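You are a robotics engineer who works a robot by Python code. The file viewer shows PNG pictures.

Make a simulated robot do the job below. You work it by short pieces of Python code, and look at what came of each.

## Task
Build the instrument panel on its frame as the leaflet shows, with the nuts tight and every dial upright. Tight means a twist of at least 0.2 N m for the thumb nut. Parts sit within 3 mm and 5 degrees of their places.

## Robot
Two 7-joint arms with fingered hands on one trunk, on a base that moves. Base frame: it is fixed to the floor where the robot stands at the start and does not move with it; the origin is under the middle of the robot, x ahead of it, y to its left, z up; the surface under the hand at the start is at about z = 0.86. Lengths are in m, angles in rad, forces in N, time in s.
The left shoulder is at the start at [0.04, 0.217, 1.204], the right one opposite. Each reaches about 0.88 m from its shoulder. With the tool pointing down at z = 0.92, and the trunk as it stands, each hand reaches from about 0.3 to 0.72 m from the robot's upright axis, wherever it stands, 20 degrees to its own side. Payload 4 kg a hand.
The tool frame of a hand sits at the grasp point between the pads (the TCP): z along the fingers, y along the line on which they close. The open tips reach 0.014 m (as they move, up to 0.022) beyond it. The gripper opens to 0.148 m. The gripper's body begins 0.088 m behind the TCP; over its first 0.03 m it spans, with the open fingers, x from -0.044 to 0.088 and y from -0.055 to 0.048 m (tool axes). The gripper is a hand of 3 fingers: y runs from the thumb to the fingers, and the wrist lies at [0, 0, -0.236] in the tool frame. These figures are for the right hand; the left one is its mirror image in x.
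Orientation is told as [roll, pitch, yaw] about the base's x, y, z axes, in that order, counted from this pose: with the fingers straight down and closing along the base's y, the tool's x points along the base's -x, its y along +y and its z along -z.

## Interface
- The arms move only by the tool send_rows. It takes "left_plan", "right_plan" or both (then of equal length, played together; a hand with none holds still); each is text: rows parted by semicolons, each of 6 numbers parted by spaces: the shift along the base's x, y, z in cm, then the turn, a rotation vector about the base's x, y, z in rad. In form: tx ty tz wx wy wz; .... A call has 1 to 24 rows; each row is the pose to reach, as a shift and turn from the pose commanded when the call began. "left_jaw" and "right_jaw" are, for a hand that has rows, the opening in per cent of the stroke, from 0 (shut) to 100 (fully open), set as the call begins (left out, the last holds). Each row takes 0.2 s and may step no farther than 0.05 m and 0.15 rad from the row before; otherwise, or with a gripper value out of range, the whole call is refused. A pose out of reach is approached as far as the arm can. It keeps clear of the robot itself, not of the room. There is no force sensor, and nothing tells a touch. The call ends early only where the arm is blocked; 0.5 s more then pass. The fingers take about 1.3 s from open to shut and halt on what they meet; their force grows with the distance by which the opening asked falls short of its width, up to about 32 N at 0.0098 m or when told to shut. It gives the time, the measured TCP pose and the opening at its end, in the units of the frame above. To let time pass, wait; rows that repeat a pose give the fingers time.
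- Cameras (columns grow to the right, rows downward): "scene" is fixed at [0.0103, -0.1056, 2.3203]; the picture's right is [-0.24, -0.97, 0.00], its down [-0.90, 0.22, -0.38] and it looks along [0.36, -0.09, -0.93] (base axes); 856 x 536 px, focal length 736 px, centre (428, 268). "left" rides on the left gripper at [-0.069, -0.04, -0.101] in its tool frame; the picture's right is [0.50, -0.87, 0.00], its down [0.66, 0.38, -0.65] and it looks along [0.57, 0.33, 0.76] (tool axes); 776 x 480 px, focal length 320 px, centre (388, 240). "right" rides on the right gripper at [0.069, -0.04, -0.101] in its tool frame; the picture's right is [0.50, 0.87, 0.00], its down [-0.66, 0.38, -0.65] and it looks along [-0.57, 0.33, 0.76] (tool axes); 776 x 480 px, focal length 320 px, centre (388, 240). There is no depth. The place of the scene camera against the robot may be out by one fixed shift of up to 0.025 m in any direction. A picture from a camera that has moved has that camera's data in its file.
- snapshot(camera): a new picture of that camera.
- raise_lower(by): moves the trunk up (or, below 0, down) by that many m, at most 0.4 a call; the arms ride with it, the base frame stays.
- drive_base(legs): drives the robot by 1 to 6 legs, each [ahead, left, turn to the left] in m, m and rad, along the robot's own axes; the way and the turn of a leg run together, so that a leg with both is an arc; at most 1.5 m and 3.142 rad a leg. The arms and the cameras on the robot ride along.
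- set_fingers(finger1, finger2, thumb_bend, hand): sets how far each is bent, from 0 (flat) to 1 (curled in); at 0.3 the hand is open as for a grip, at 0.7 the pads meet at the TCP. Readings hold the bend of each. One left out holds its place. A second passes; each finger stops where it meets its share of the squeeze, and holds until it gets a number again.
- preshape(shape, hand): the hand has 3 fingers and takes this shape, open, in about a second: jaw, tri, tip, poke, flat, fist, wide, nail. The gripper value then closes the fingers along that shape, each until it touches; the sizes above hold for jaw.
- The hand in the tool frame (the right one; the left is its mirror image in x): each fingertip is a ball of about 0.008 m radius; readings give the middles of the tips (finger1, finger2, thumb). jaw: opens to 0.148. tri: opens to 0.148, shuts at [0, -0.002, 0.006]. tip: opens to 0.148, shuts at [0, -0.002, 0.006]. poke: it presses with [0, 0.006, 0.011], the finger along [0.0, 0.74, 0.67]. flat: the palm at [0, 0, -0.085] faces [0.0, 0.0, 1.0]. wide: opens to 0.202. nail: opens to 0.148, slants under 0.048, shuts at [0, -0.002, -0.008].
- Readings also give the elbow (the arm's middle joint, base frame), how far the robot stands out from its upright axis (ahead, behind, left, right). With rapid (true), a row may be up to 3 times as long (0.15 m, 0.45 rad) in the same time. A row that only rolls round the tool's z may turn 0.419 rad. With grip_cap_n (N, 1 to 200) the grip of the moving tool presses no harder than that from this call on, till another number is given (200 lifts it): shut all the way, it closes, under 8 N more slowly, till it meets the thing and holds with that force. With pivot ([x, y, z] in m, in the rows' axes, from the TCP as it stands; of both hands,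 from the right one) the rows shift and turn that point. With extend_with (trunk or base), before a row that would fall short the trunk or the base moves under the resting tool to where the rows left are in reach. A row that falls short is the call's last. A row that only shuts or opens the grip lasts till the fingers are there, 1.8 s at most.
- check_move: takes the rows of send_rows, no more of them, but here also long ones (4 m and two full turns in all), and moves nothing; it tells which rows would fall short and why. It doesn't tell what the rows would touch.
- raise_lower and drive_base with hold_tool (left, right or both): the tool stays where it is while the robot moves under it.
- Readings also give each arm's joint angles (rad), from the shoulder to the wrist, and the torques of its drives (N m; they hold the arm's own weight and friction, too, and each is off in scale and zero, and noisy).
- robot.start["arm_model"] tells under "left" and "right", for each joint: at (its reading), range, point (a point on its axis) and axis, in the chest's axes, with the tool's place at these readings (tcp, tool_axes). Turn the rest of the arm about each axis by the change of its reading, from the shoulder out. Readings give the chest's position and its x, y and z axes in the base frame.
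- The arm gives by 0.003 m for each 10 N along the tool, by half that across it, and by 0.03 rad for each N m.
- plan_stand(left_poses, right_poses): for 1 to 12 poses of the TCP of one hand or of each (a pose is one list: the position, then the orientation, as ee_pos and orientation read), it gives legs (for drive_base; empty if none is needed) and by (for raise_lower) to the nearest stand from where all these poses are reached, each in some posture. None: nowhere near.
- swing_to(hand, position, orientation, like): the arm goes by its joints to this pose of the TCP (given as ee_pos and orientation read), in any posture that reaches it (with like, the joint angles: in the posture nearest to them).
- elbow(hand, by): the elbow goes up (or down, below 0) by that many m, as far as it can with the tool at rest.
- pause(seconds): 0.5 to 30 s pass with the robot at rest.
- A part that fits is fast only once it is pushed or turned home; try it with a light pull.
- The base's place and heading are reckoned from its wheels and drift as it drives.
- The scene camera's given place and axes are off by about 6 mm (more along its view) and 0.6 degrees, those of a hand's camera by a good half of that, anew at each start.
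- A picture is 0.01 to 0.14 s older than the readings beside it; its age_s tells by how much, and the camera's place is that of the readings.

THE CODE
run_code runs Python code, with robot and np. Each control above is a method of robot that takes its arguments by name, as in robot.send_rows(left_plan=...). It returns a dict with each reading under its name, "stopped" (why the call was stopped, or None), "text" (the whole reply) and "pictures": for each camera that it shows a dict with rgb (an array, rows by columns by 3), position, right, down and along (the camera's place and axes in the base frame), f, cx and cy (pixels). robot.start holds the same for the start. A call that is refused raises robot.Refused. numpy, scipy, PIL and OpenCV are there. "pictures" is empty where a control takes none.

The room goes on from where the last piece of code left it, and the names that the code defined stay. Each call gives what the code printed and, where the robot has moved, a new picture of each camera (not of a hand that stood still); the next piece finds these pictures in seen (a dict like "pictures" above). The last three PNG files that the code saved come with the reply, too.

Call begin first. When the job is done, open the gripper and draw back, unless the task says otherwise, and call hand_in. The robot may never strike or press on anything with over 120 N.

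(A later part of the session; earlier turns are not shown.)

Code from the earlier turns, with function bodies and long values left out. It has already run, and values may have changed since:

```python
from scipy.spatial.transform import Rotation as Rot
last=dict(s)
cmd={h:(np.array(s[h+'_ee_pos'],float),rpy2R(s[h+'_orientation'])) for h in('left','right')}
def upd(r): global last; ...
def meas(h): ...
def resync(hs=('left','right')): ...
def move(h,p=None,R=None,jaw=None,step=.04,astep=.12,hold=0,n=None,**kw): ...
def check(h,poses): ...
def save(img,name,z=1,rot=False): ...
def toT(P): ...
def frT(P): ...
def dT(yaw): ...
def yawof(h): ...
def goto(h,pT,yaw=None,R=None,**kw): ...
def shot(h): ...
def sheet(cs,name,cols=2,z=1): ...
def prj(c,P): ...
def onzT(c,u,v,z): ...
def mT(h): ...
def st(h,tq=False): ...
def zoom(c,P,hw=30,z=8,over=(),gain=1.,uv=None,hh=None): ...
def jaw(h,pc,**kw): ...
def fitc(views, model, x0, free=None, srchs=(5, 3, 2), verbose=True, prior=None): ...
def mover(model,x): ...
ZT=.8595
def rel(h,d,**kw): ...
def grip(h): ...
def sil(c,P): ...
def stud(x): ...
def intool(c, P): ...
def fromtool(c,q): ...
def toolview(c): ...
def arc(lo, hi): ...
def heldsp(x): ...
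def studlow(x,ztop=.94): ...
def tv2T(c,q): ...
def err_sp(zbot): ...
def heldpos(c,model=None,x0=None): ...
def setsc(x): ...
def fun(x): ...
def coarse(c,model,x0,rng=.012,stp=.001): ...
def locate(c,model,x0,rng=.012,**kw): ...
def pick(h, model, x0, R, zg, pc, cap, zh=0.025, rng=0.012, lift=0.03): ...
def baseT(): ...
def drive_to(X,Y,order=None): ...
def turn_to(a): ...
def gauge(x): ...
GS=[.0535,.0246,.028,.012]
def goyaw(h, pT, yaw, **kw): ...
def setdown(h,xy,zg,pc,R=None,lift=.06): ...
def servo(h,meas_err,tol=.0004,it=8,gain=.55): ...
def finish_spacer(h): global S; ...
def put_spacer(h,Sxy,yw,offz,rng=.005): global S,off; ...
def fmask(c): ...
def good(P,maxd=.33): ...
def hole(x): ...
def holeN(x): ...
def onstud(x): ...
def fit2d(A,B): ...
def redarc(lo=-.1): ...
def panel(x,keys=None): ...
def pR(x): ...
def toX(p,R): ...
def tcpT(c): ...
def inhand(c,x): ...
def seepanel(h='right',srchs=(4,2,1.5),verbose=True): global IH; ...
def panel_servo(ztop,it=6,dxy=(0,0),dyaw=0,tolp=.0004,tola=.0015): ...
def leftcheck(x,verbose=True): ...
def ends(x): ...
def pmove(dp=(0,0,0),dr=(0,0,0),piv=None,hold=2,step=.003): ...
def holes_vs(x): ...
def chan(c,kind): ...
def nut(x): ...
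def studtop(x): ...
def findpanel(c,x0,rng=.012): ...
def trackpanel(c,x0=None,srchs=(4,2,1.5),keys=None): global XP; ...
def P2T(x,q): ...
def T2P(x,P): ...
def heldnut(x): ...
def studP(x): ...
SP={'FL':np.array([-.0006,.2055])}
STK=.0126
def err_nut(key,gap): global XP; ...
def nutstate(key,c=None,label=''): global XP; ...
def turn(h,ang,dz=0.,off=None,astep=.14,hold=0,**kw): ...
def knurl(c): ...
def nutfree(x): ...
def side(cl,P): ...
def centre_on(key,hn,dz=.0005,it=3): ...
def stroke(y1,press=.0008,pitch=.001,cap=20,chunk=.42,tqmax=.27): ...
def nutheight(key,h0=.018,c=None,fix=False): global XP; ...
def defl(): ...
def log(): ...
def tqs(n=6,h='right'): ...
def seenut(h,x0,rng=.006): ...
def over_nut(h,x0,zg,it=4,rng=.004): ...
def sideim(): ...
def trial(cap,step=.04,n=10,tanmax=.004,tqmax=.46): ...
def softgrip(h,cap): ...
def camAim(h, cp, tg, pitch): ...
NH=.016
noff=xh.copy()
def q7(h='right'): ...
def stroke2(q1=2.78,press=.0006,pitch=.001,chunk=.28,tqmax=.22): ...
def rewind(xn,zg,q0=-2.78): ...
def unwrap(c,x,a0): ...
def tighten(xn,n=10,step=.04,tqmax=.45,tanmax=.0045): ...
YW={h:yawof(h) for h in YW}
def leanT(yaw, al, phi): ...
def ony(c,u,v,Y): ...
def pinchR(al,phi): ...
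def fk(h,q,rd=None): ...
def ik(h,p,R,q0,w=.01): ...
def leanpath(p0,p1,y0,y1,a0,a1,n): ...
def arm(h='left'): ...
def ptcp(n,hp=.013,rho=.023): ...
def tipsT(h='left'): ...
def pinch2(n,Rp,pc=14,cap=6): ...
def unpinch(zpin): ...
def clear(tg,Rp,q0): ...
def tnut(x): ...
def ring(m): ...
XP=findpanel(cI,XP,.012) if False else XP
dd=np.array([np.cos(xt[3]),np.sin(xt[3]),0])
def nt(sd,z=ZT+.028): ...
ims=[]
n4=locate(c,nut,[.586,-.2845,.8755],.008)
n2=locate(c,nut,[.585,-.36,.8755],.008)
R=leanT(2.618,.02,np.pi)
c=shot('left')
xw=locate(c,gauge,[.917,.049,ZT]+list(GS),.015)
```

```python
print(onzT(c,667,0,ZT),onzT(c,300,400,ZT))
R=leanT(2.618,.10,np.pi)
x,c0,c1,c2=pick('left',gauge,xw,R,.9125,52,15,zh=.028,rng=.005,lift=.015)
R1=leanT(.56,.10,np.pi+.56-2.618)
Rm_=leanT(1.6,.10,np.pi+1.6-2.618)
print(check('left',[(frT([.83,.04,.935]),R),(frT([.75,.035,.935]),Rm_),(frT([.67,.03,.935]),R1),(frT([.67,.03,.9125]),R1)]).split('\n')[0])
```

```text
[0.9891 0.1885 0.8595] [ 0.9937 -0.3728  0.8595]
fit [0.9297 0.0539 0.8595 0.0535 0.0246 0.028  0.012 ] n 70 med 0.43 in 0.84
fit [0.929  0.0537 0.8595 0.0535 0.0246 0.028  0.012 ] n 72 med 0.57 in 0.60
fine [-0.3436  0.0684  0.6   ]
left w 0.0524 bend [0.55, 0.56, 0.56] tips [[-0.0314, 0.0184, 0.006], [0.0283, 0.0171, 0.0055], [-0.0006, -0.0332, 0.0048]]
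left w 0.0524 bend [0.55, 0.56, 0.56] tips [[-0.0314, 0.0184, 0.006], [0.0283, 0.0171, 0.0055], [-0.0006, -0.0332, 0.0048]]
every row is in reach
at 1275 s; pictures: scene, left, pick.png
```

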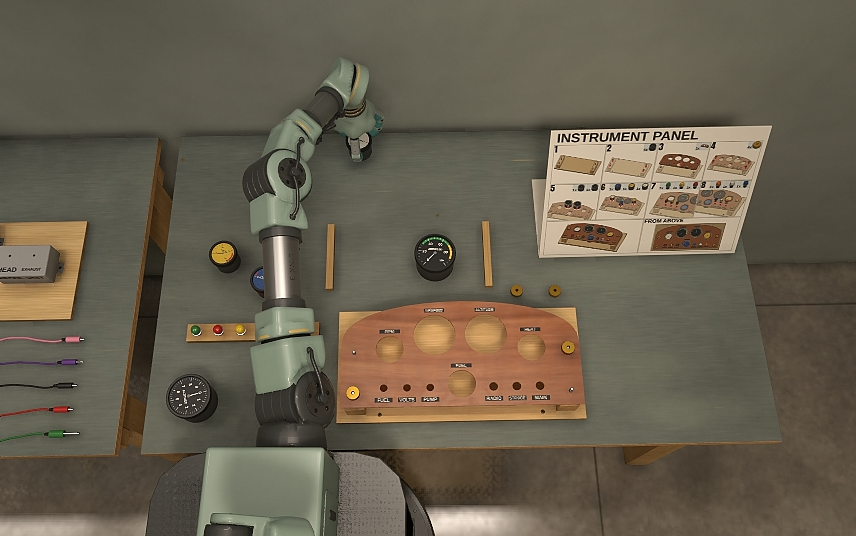

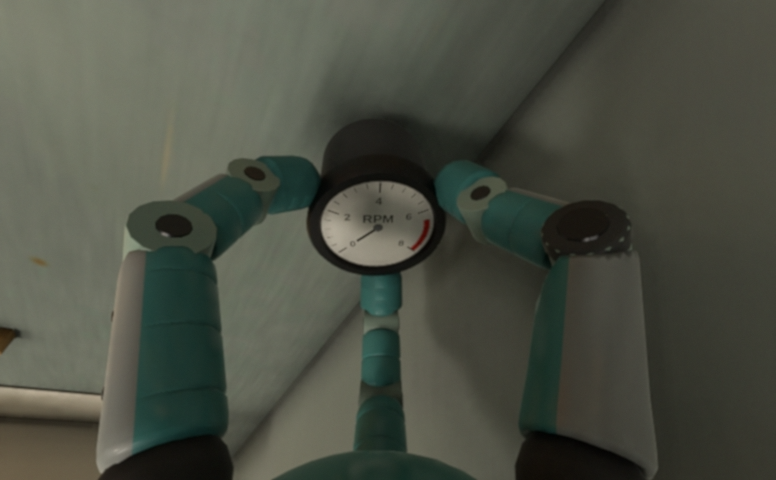

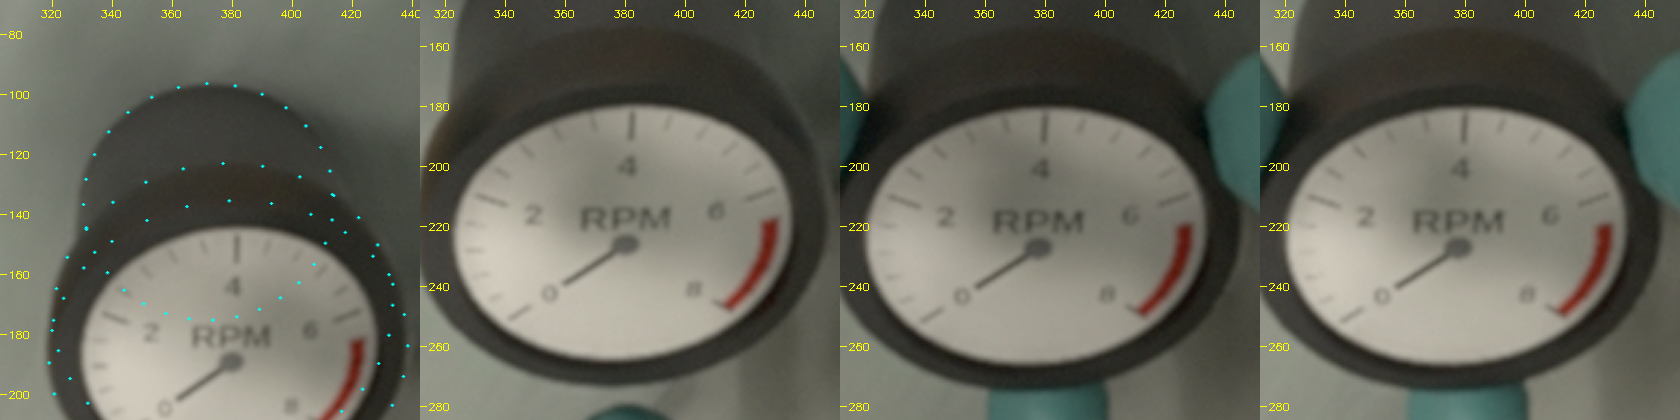

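```python
move('left',frT([.83,.04,.935]),step=.025); move('left',frT([.75,.035,.935]),Rm_,step=.025); move('left',frT([.67,.03,.93]),R1,step=.025,hold=1); YW['left']=.56; grip('left')
setdown('left',(.67,.03),.9122,52,R1,lift=.09)
goto('left',[.60,-.02,1.08],yaw=.56); goyaw('left',[.42,-.20,1.12],-1.2); arm(); goyaw('left',[.33,-.26,1.12],-1.57); arm(); print(last['stands out'])
```

```text
left w 0.0524 bend [0.55, 0.56, 0.56] tips [[-0.0298, 0.0179, 0.0056], [0.0283, 0.0171, 0.0055], [-0.0006, -0.0332, 0.0048]]
left T [0.67   0.0293 0.9125] yaw 0.560 err mm [-1.6  4.1  0.4] mrad [2. 8. 5.] w 0.0528 q [0.824, 2.26, -1.473, 2.054, -1.532, 0.993, 0.007] tq [-3.94, 11.68, 3.31, 0.45, -0.14, 0.38, 0.05]
elbow [0.5532 0.0492 1.416 ] wrist [ 0.419  -0.1894  1.3596] q [-0.159, 2.323, 0.298, 2.072, -1.325, 1.546, -1.056]
elbow [ 0.5159 -0.046   1.4035] wrist [ 0.3281 -0.2481  1.3589] q [-0.524, 2.423, 0.735, 1.943, -1.375, 1.606, -1.211]
[0.509, 0.276, 0.522, 0.558]
at 1294 s; pictures: scene, left, down.png
```

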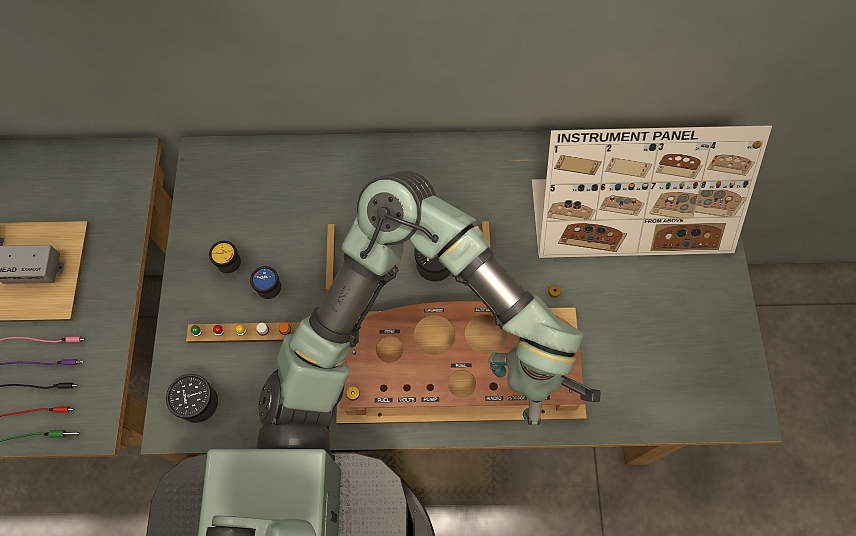

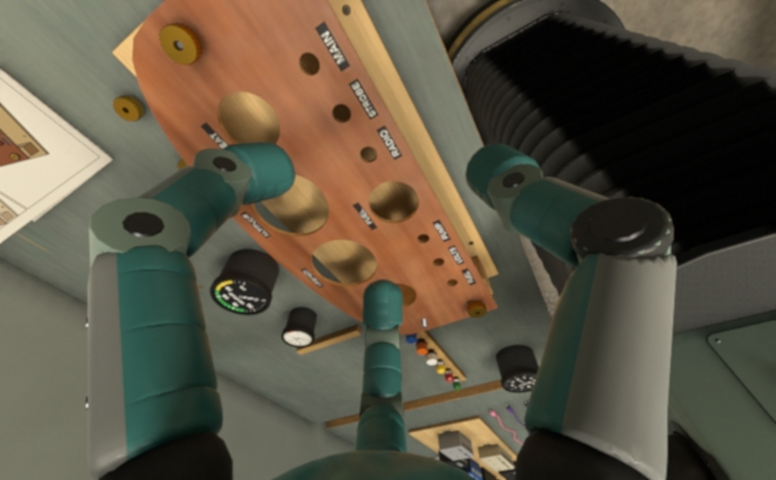

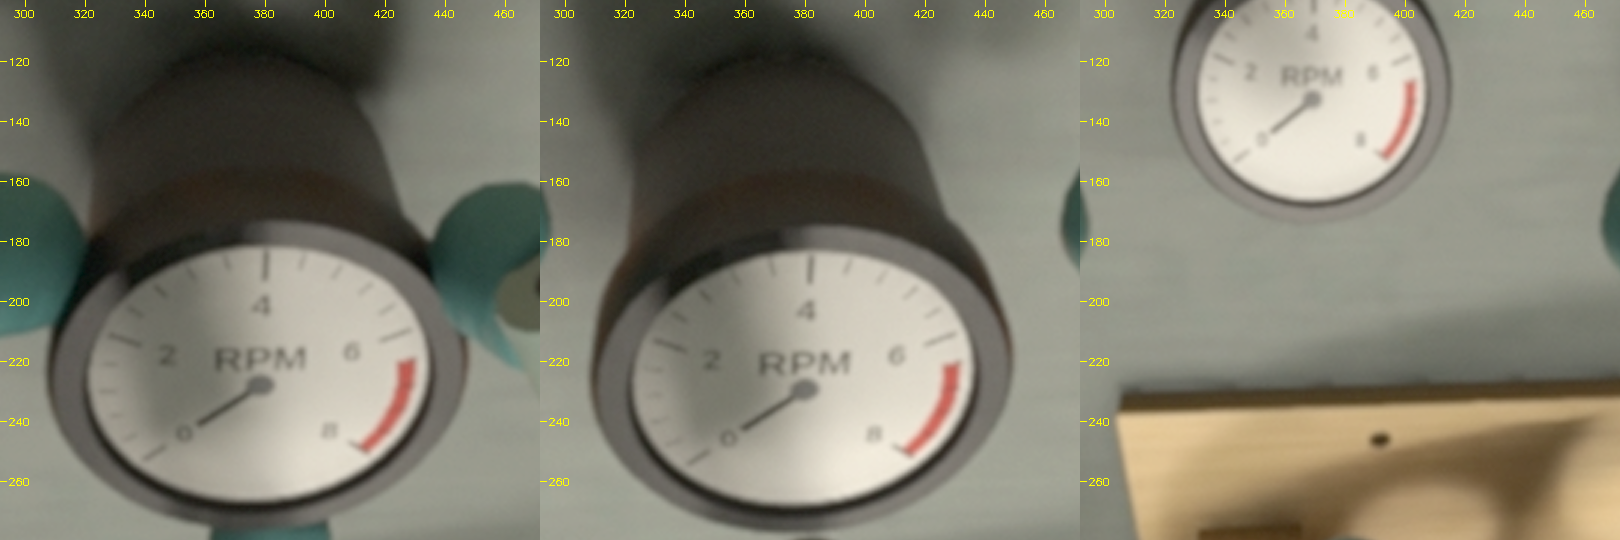

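```python
drive_to(-.05,.16); turn_to(0.); drive_to(-.055,-.245); resync(['left','right']); YW={h:yawof(h) for h in YW}; print(YW,last['chest position']); st('left'); st('right'); arm('left')
goyaw('right',[.56,-.36,1.0],.52,hold=2); c=shot('right')
XP=findpanel(c,XP,.02); XP=trackpanel(c); print(XP,trackpanel.info)
n2=locate(c,nut,n2,.02)
save(zoom(c,None,230,2,mover(panel,XP)+mover(nut,n2),uv=(500,240),gain=1.3),'a.png')
```

```text
base [-0.0124, 0.1652, -1.815] T [-0.0492  0.1582] -90.99183981624441
base [-0.0134, 0.1674, -0.226] T [-0.0507  0.1601] 0.05115383004339549
base [-0.1122, -0.223, -0.231] T [-0.0592 -0.2425] -0.23532506752201637
{'left': np.float64(0.016892802759262887), 'right': np.float64(0.2958928027592629)} [-0.1088, -0.2254, 1.165]
left T [0.3562 0.013  1.1211] yaw 0.017 err mm [0. 0. 0.] mrad [0. 0. 0.] w 0.0764 q [-0.524, 2.421, 0.735, 1.943, -1.375, 1.604, -1.21]
right T [ 0.3168 -0.4941  1.0991] yaw 0.296 err mm [0. 0. 0.] mrad [0. 0. 0.] w 0.0445 q [2.114, 0.932, -1.66, 2.119, -1.841, 2.11, 1.745]
elbow [0.1448 0.1962 1.4048] wrist [0.3492 0.0109 1.3604] q [-0.524, 2.421, 0.735, 1.943, -1.375, 1.604, -1.21]
fit [ 0.368  -0.1594  0.9401  0.0002 -0.0015 -0.0012] n 148 med 0.61 in 0.57
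[ 0.3685 -0.161   0.9441 -0.019   0.0518  0.0029] (179, 0.6700260491401115, 0.5307262569832403)
fit [ 0.5853 -0.3609  0.8755] n 110 med 0.37 in 0.71
at 1306 s; pictures: scene, right, left, a.png
```

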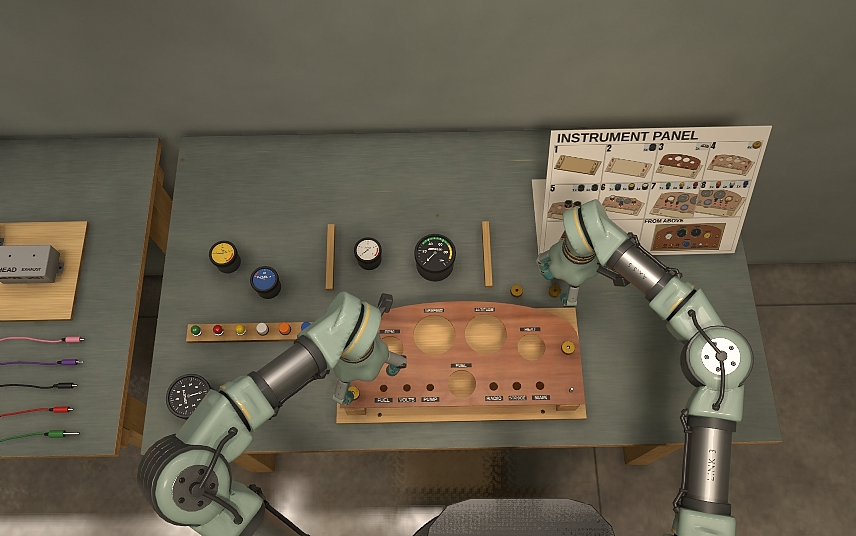

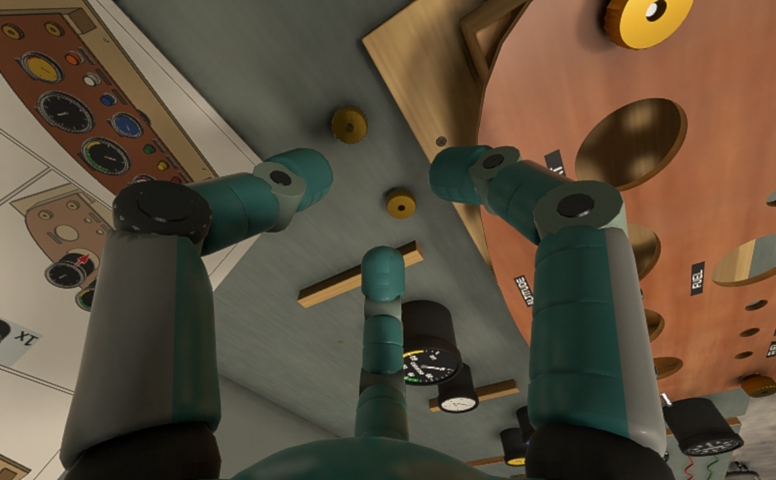

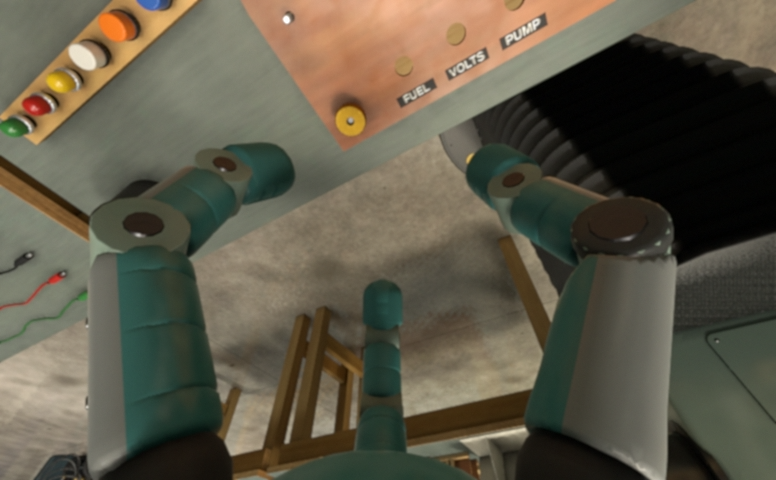

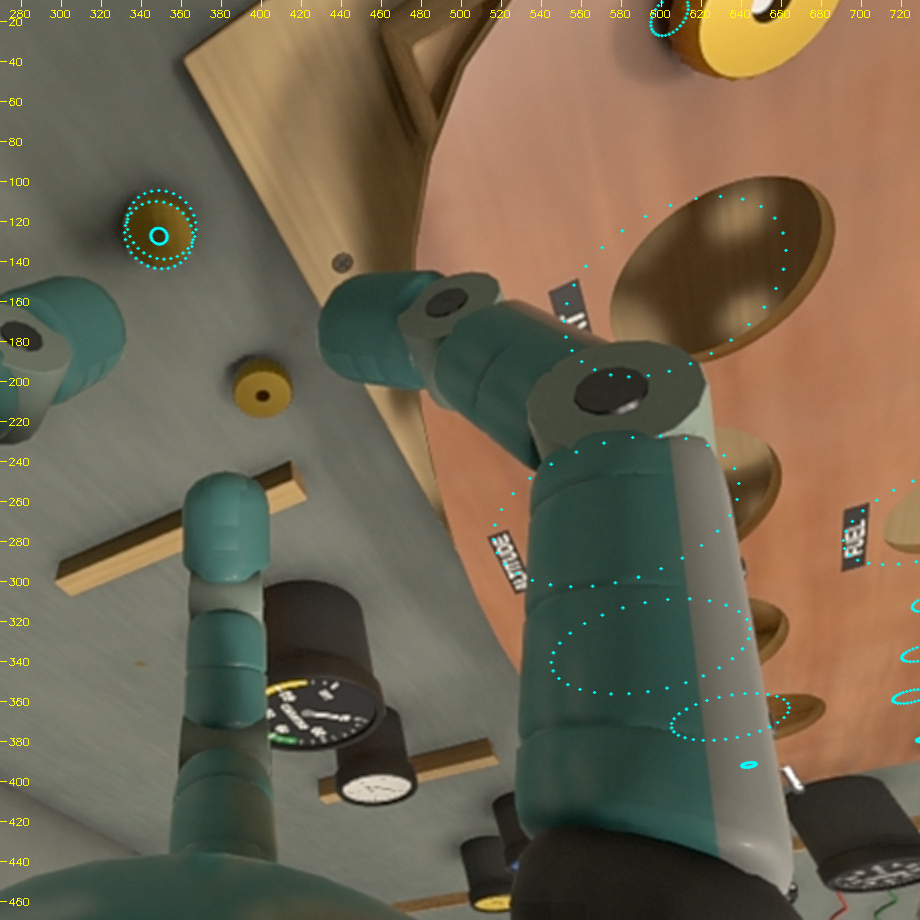

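```python
XP=np.array([0.3561,-0.1575,0.9412,-0.0015,-0.001,0.001])
for uv in [(527,2),(500,45),(485,85),(478,135),(482,225),(494,280),(530,345)]: print(onzT(c,*uv,.9412))
x,c0,c1,c2=pick('right',nut,n2,dT(.52),.8758,29,7,zh=.025,rng=.004,lift=.03)
jaw('right',0,grip_cap_n=10); log()
c=shot('right'); noff=fitc([toolview(c)],heldnut,noff,free=[0,1]); print(noff)
```

```text
[ 0.4743 -0.3858  0.9412]
[ 0.4882 -0.3766  0.9412]
[ 0.4991 -0.3642  0.9412]
[ 0.51   -0.3429  0.9412]
[ 0.5277 -0.2854  0.9412]
[ 0.5371 -0.2314  0.9412]
[ 0.5359 -0.1293  0.9412]
fit [ 0.5853 -0.3608  0.8755] n 110 med 0.49 in 0.65
fit [ 0.5859 -0.3587  0.8755] n 111 med 0.66 in 0.55
fine [0.1705 0.1956 0.4   ]
right w 0.0232 bend [0.65, 0.64, 0.63] tips [[0.0143, 0.0087, 0.0048], [-0.0164, 0.0102, 0.005], [-0.0002, -0.0188, 0.0046]]
right w 0.0237 bend [0.66, 0.64, 0.63] tips [[0.0143, 0.0087, 0.0048], [-0.0169, 0.009, 0.0052], [-0.0003, -0.0184, 0.0056]]
yaw 0.52 tq7 0.07 w 0.0236 rad [17.1 17.8 18.4] tan [-0.2  0.7 -0.3] z [5.1 5.8 5.6] err [-1.9  1.9 -0.1] yawerr 0.005
fit [ 0.0024 -0.0009 -0.0003] n 92 med 0.37 in 0.70
[ 0.0024 -0.0009 -0.0003]
at 1315 s; pictures: scene, right, pick.png
```

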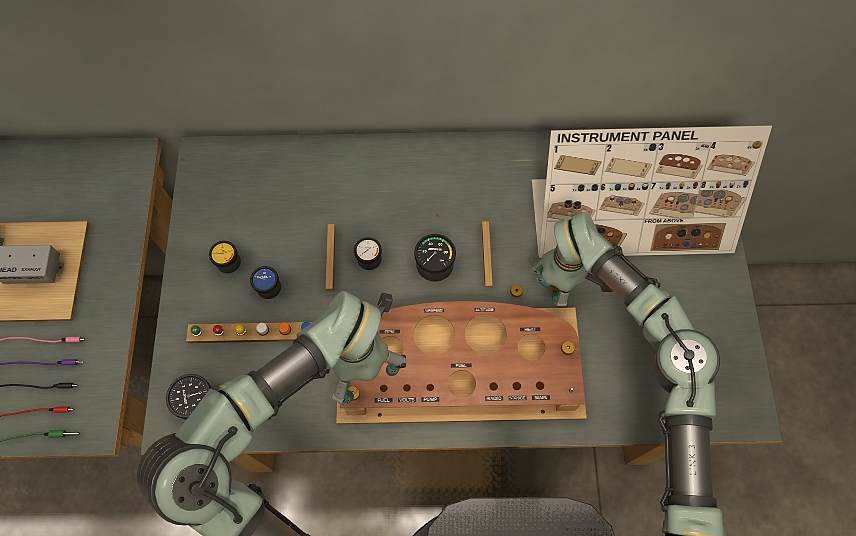

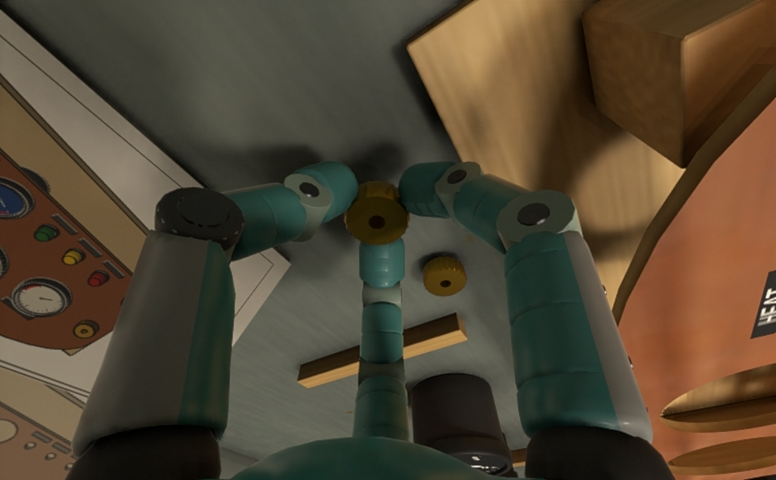

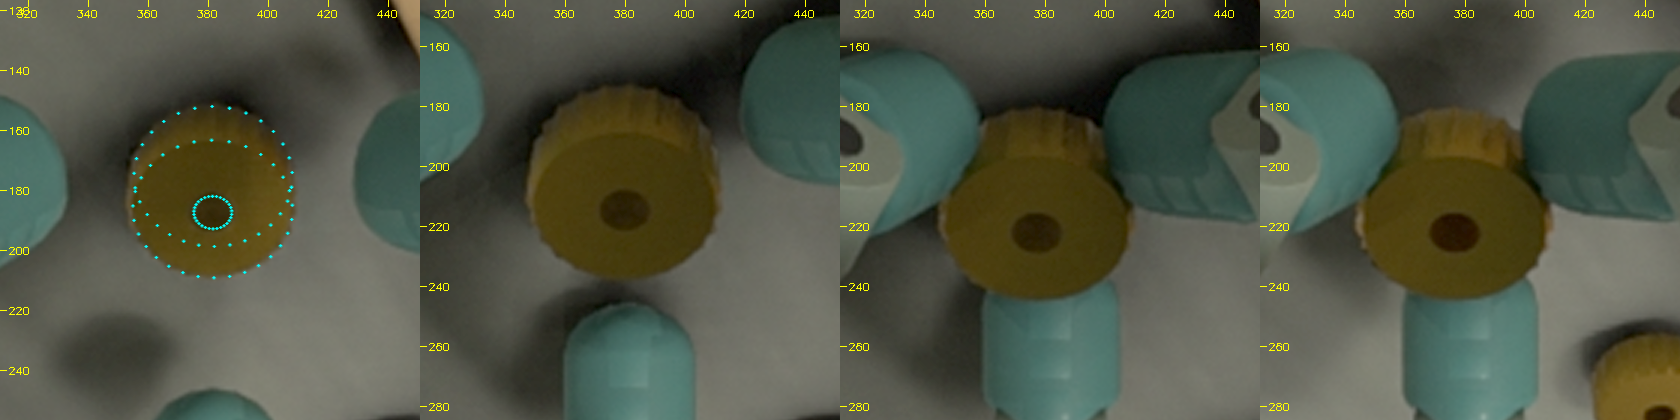

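```python
rel('right',[.005,0,.10],step=.03); goyaw('right',[.356,-.363,1.005],1.15,hold=2); st('right')
c=shot('right'); x=findpanel(c,XP,.012); x=trackpanel(c,x); print(x,trackpanel.info); XP=x.copy()
noff=fitc([toolview(c)],heldnut,noff,free=[0,1])
s0=P2T(x,[0,-.205,0]); s=locate(c,studP,s0,.003); print(T2P(x,s))
sheet([zoom(c,s,30,10,mover(studP,s),gain=1.5),zoom(c,None,230,2,mover(panel,x),uv=(330,240),gain=1.3)],'a.png',2)
```

```text
right T [ 0.3527 -0.363   1.0047] yaw 1.152 err mm [-3.3  0.  -0.3] mrad [-3. -3.  2.] w 0.0231 q [1.871, 0.576, -1.691, 2.065, -1.901, 1.805, 1.316]
fit [ 0.3558 -0.1588  0.9417 -0.0015 -0.001   0.0104] n 316 med 0.20 in 0.82
[ 0.3561 -0.1566  0.9404  0.0046  0.0011  0.0107] (315, 0.160310721161386, 0.8571428571428571)
fit [ 0.0024 -0.0012 -0.0003] n 92 med 0.42 in 0.79
fit [ 0.3586 -0.3628  0.9395] n 64 med 0.34 in 0.81
[ 0.0003 -0.2061  0.    ]
at 1319 s; pictures: scene, right, a.png
```

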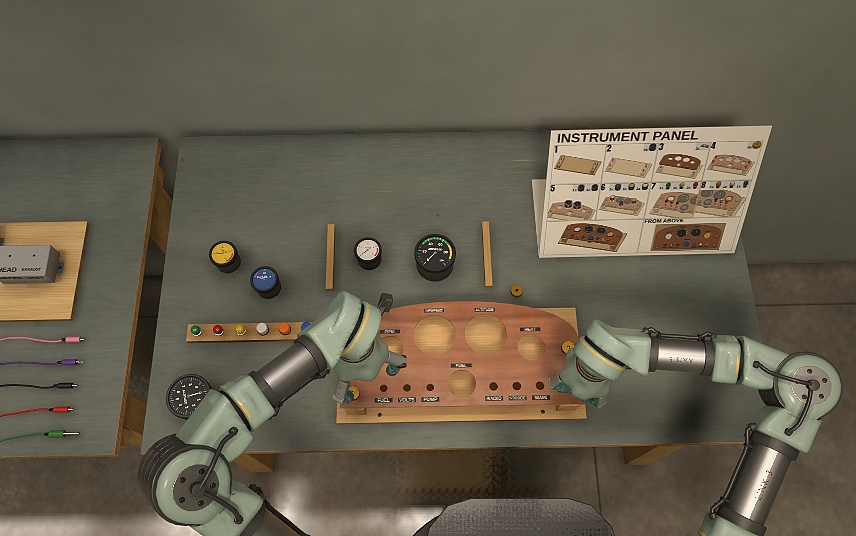

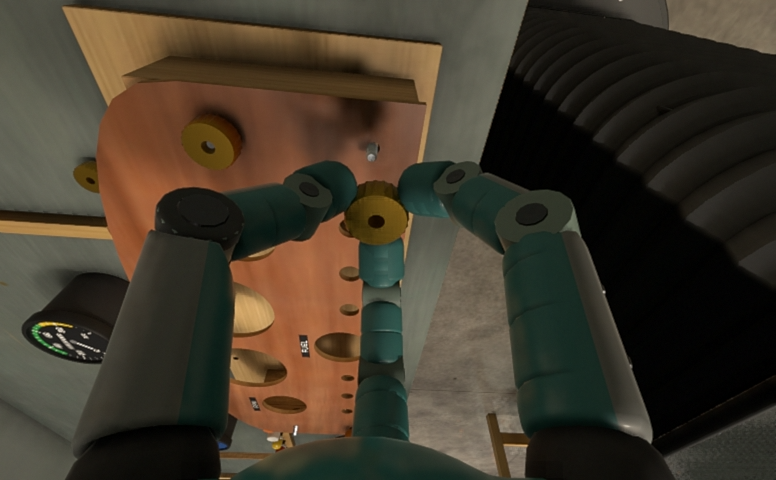

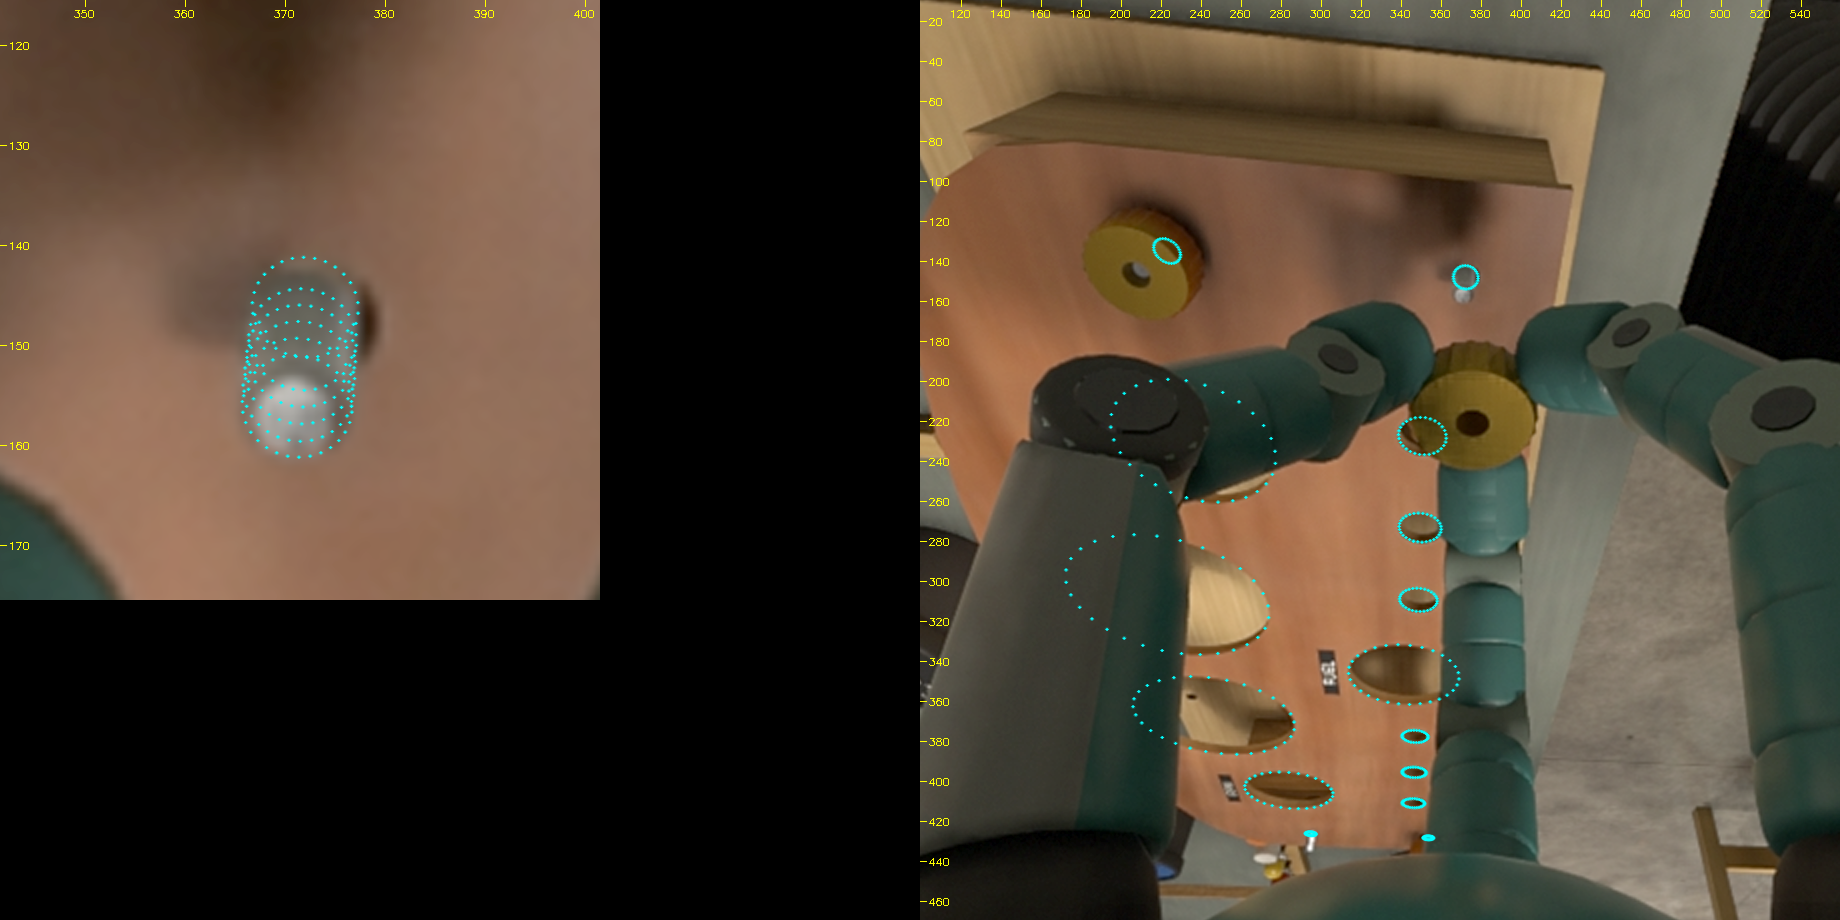

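```python
SP['FR']=(.0004,-.2056)
def puton(key):
    c,e=servo('right',err_nut(key,.012),it=3)
    c,e=servo('right',err_nut(key,.0025),it=8)
    print(trackpanel.info); assert trackpanel.info[2]>.7
    c,B,r0=nutstate(key,c)
    for i in range(12):
        lat=-B[:2]*.6 if (i<2 and np.linalg.norm(B[:2])>.0004) else np.zeros(2)
        rel('right',np.r_[lat,-.0013],hold=1); c,B,rise=nutstate(key)
        if rise-r0>.0010 or B[2]<-.0088: break
    save(zoom(c,None,90,4,uv=(382,205),gain=1.5),'a.png'); print(mT('right')[0])
puton('FR')
```

```text
err mm [  3.85  -1.06 -24.34] z 1.0047
  err mm [-0.21 -1.77 -3.35] z 0.9851
  err mm [-0.95 -0.18  0.03] z 0.9824
  end err mm [-0.2  -0.45  0.48]
  err mm [-0.14 -0.42 -9.  ] z 0.9819
  err mm [-0.42  0.41 -3.  ] z 0.9748
  err mm [-0.96 -0.28 -0.25] z 0.9735
  err mm [-0.14 -0.58 -0.68] z 0.9730
  err mm [-0.34 -1.25  0.39] z 0.9729
  err mm [0.41 0.11 0.06] z 0.9726
  err mm [0.35 0.03 0.23] z 0.9726
(241, 0.1353117748083713, 0.8921161825726142)
 bottom vs tip mm [-0.4 -0.1  2.3] rise in hand 0.2 side 0.1 zerr -0.6 tq7 0.1 q7 1.344 n 240
 bottom vs tip mm [0.  0.7 0.4] rise in hand 0.1 side 0.0 zerr -0.9 tq7 -0.01 q7 1.344 n 222
 bottom vs tip mm [ 0.3  0.6 -1.3] rise in hand 0.2 side 0.1 zerr -1.0 tq7 0.08 q7 1.344 n 220
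 bottom vs tip mm [ 0.4  0.6 -1.7] rise in hand 0.3 side 0.2 zerr 0.1 tq7 0.08 q7 1.344 n 221
 bottom vs tip mm [ 0.1  0.6 -2.7] rise in hand 0.5 side -0.0 zerr -1.0 tq7 0.09 q7 1.347 n 214
 bottom vs tip mm [-0.4 -0.9 -2.5] rise in hand 1.8 side -0.2 zerr -0.1 tq7 0.1 q7 1.349 n 214
[ 0.3563 -0.3651  0.9666]
at 1327 s; pictures: scene, right, a.png
```

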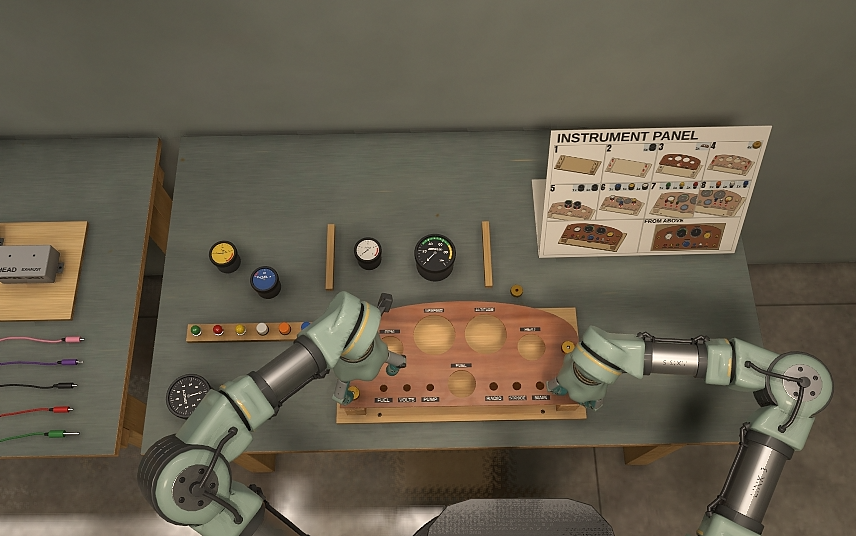

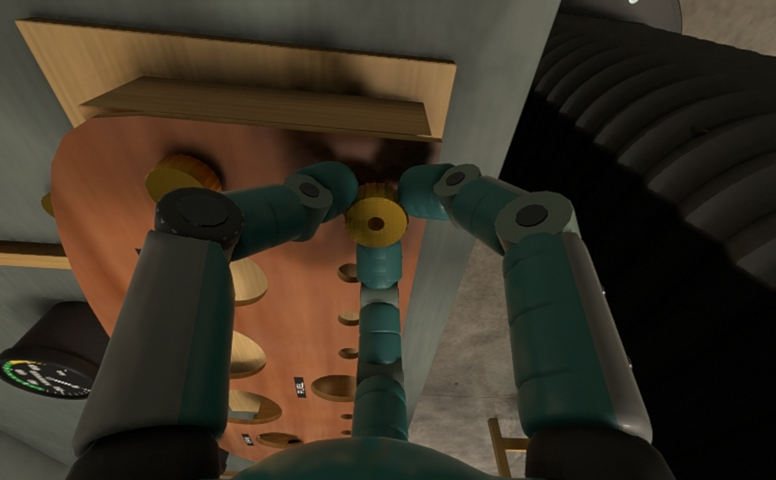

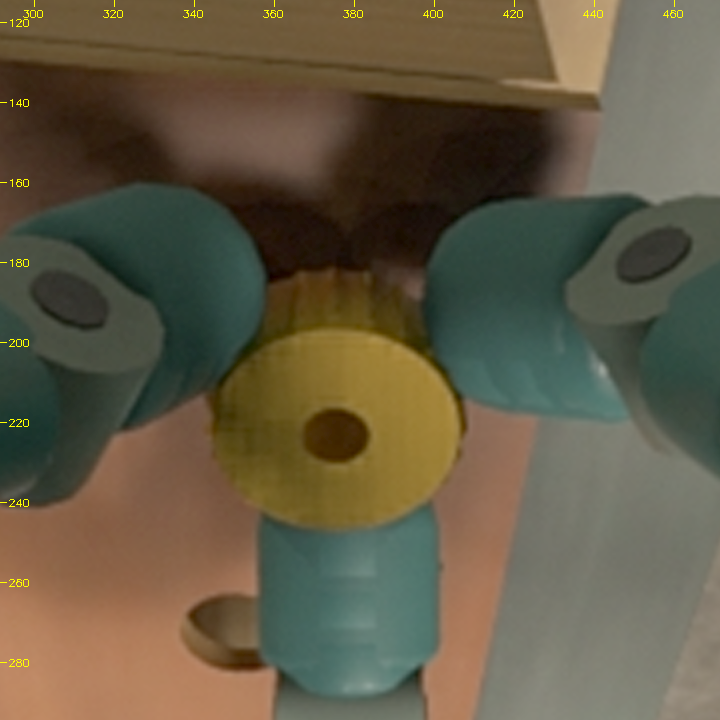

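```python
cx=shot('right')
rel('right',[0,0,.007],step=.002,hold=1); c=shot('right'); nutstate('FR',c)
def tnut2(x):
    Rm=Rot.from_rotvec([x[3],x[4],0]).as_matrix(); c_=np.array(x[:3]); n=Rm[:,2]
    return [(c_,.01215,'rgb',0,lambda c,P:np.abs(prj(c,P)[:,0]-prj(c,c_)[0])<24,Rm),(c_,.003,'rgb',0,'all',Rm),(c_-.0105*n,.0127,'rgb',0,arc(.8,1.1),Rm)]
ims=[]
for cc in (c2,cx,c):
    tv=toolview(cc); xx=fitc([tv],tnut2,np.r_[noff,0,0],free=[0,1,3,4],srchs=(4,3,2)); ims.append(zoom(tv,xx[:3],45,6,[ring(m) for m in tnut2(xx)],gain=1.5))
sheet(ims,'a.png',3); log()
```

```text
bottom vs tip mm [-0.4 -0.3  2.9] rise in hand 0.6 side 0.2 zerr -1.6 tq7 0.04 q7 1.34 n 233
fit [ 0.0027 -0.0008 -0.0003  0.0092  0.001 ] n 102 med 0.44 in 0.79
fit [ 0.0033 -0.0006 -0.0003  0.0248 -0.073 ] n 101 med 0.51 in 0.66
fit [ 0.0027 -0.0007 -0.0003  0.016  -0.042 ] n 101 med 0.45 in 0.76
yaw 1.15 tq7 0.04 w 0.0233 rad [16.6 18.9 19.3] tan [-0.3  0.7  0.1] z [5.7 4.9 5.9] err [-0.9  1.7 -1.6] yawerr 0.002
at 1329 s; pictures: scene, right, a.png
```

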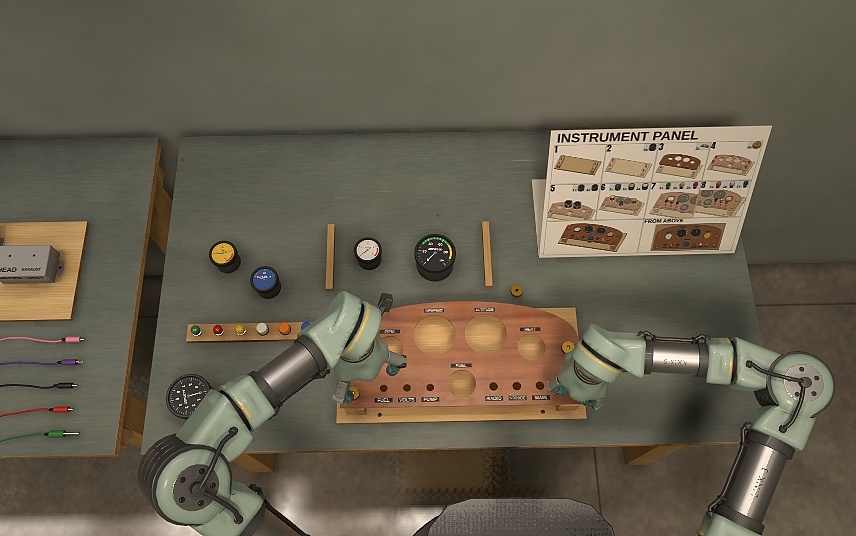

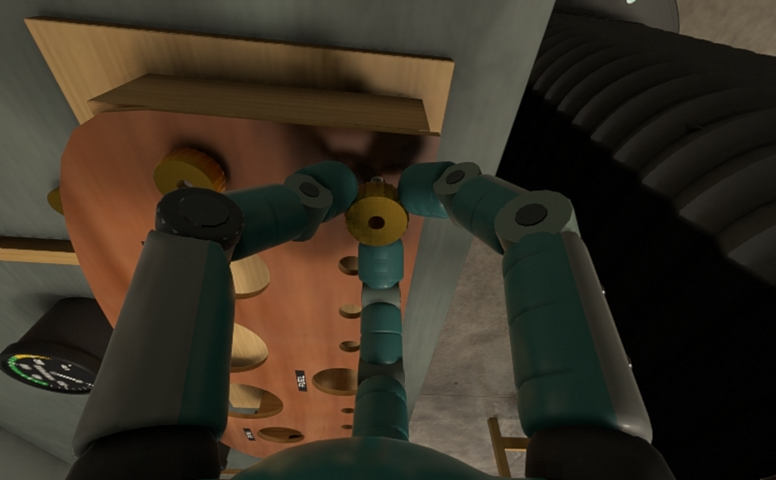

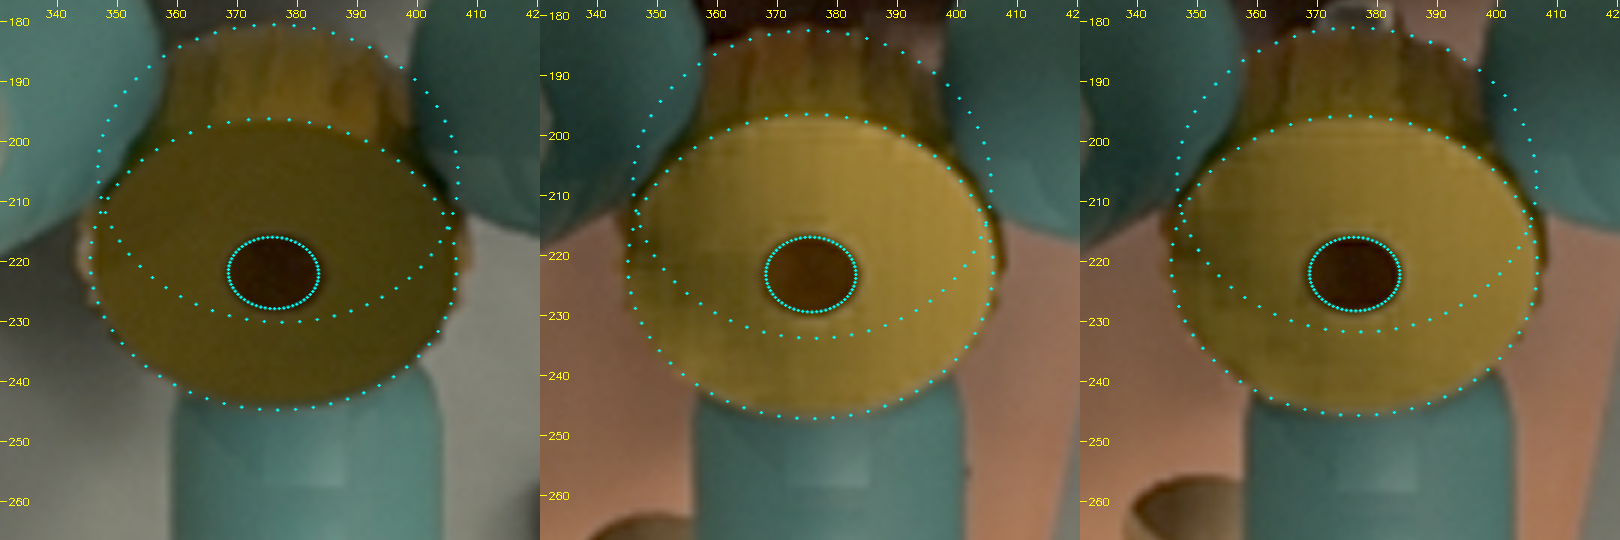

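```python
def nutbot(c,x0):
    xx=fitc([toolview(c)],tnut2,x0,free=[0,1,3,4],srchs=(3,2),verbose=False); n=Rot.from_rotvec([xx[3],xx[4],0]).as_matrix()[:,2]
    return xx,xx[:3]-NH*n
def puton2(key,xx,first=True):
    global XP
    xx,bt=nutbot(shot('right'),xx); bt0=bt.copy(); print(xx,bt)
    def f(gap):
        def g(c):
            global XP
            XP=trackpanel(c); return P2T(XP,[*SP[key],STK])+[0,0,gap]-tv2T(c,bt0)
        return g
    if first: servo('right',f(.012),it=3)
    c,e=servo('right',f(.0015),it=8); assert trackpanel.info[2]>.7
    for i in range(14):
        rel('right',np.r_[e[:2]*(.5 if np.linalg.norm(e[:2])>.0004 else 0),-.0012],hold=1); c=shot('right'); e=f(0)(c); x2,b2=nutbot(c,xx)
        print('e',np.round(e*1e3,1),'top shift',np.round((x2-xx)[:2]*1e3,1),'tilt',np.round(x2[3:],3),'bot shift',np.round((b2-bt0)[:2]*1e3,1),'z %.4f'%mT('right')[0][2],'tipz',np.round(defl()[2].mean()*1e3,1))
        if np.linalg.norm((x2-xx)[:2])>.0016 or np.linalg.norm(x2[3:])>.11 or e[2]>.0092: break
    save(zoom(c,None,90,4,uv=(382,205),gain=1.5),'a.png'); return x2
xx=puton2('FR',xx,first=False)
```

```text
[ 0.0027 -0.0007 -0.0003  0.0165 -0.0421] [ 0.0034 -0.0004 -0.0163]
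  err mm [ 0.63 -0.74 -1.62] z 0.9721
  err mm [-0.09 -0.78  0.73] z 0.9718
  err mm [ 0.05  0.16 -0.01] z 0.9724
e [-0.2  0.7 -0.3] top shift [-0.1  0.3] tilt [ 0.011 -0.05 ] bot shift [0.  0.2] z 0.9709 tipz 5.0
e [-0.4  0.2  0.7] top shift [-0.1  0.3] tilt [ 0.01 -0.05] bot shift [0.  0.2] z 0.9689 tipz 5.0
e [ 0.1 -1.   2.7] top shift [-0.1  0.3] tilt [ 0.015 -0.054] bot shift [0.1 0.3] z 0.9680 tipz 5.0
e [ 0.4 -0.4  2.8] top shift [-0.1  0.4] tilt [ 0.031 -0.069] bot shift [0.4 0.6] z 0.9677 tipz 5.0
e [0.6 1.1 1.6] top shift [0.  0.2] tilt [ 0.033 -0.077] bot shift [0.6 0.5] z 0.9677 tipz 5.5
e [ 0.2 -0.7  3.3] top shift [0.1 0.5] tilt [ 0.033 -0.08 ] bot shift [0.7 0.7] z 0.9677 tipz 5.1
e [0.2 0.9 2.4] top shift [0.2 0.7] tilt [ 0.043 -0.097] bot shift [1.1 1.1] z 0.9673 tipz 5.1
e [-0.  -0.7  4. ] top shift [0.4 0.5] tilt [ 0.035 -0.133] bot shift [1.8 0.8] z 0.9664 tipz 5.0
at 1334 s; pictures: scene, right, a.png
```

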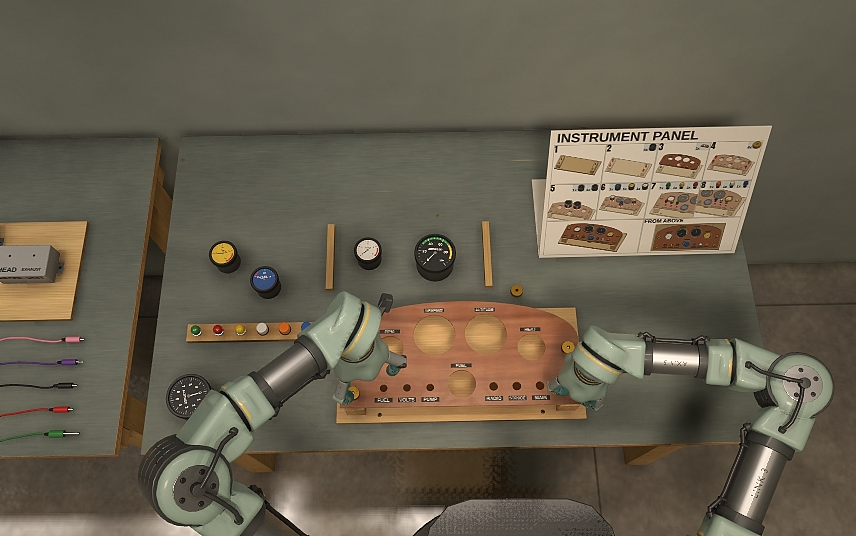

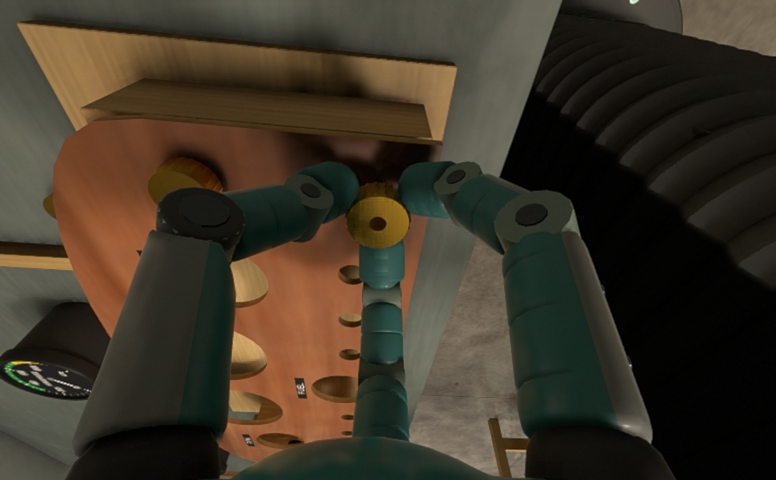

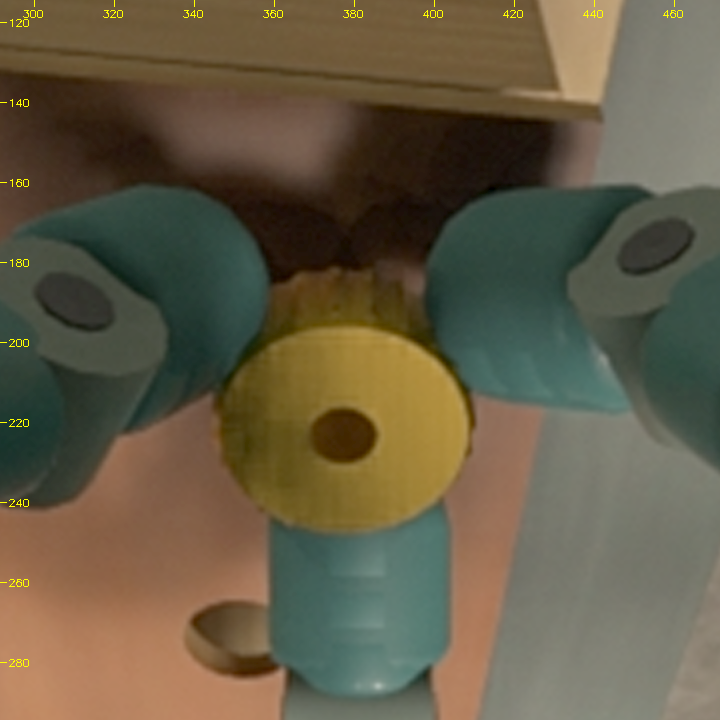

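```python
x0n=np.array([.0027,-.0007,-.0003,0,0])
def stat(lbl=''):
    global xx
    c=shot('right'); xx,b2=nutbot(c,xx); Bw=tv2T(c,b2); Tw=tv2T(c,xx[:3])
    print(lbl,'top',np.round(xx[:2]*1e3,1),'tilt',np.round(xx[3:],3),'bottom T',np.round(Bw,4),'tcp',np.round(mT('right')[0],4),'err',np.round(toT(meas('right')[0]-cmd['right'][0])*1e3,1)); return c,Bw,Tw
stat()
rel('right',[0,0,.0025],hold=1); stat('eased')
for i in range(3):
    rel('right',[0,.0008,0],hold=1); c,Bw,Tw=stat()
save(zoom(c,None,90,4,uv=(382,205),gain=1.5),'a.png')
```

```text
top [2.9 0.1] tilt [ 0.048 -0.122] bottom T [ 0.3582 -0.3605  0.9502] tcp [ 0.3569 -0.3653  0.9664] err [-1.7  2.3  3.5]
eased top [ 2.7 -0. ] tilt [ 0.041 -0.091] bottom T [ 0.3587 -0.3627  0.9508] tcp [ 0.3574 -0.3667  0.967 ] err [-1.2  0.8  1.6]
 top [ 3.3 -0.2] tilt [ 0.022 -0.064] bottom T [ 0.3591 -0.3622  0.9507] tcp [ 0.3573 -0.3662  0.967 ] err [-1.3  0.5  1.6]
 top [ 3.4 -0.1] tilt [ 0.017 -0.057] bottom T [ 0.3584 -0.3614  0.9507] tcp [ 0.3567 -0.3654  0.967 ] err [-1.9  0.5  1.6]
 top [ 3.6 -0.4] tilt [-0.004 -0.   ] bottom T [ 0.3598 -0.3597  0.9486] tcp [ 0.3579 -0.3627  0.9649] err [-0.7  2.4 -0.5]
at 1337 s; pictures: scene, a.png
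```

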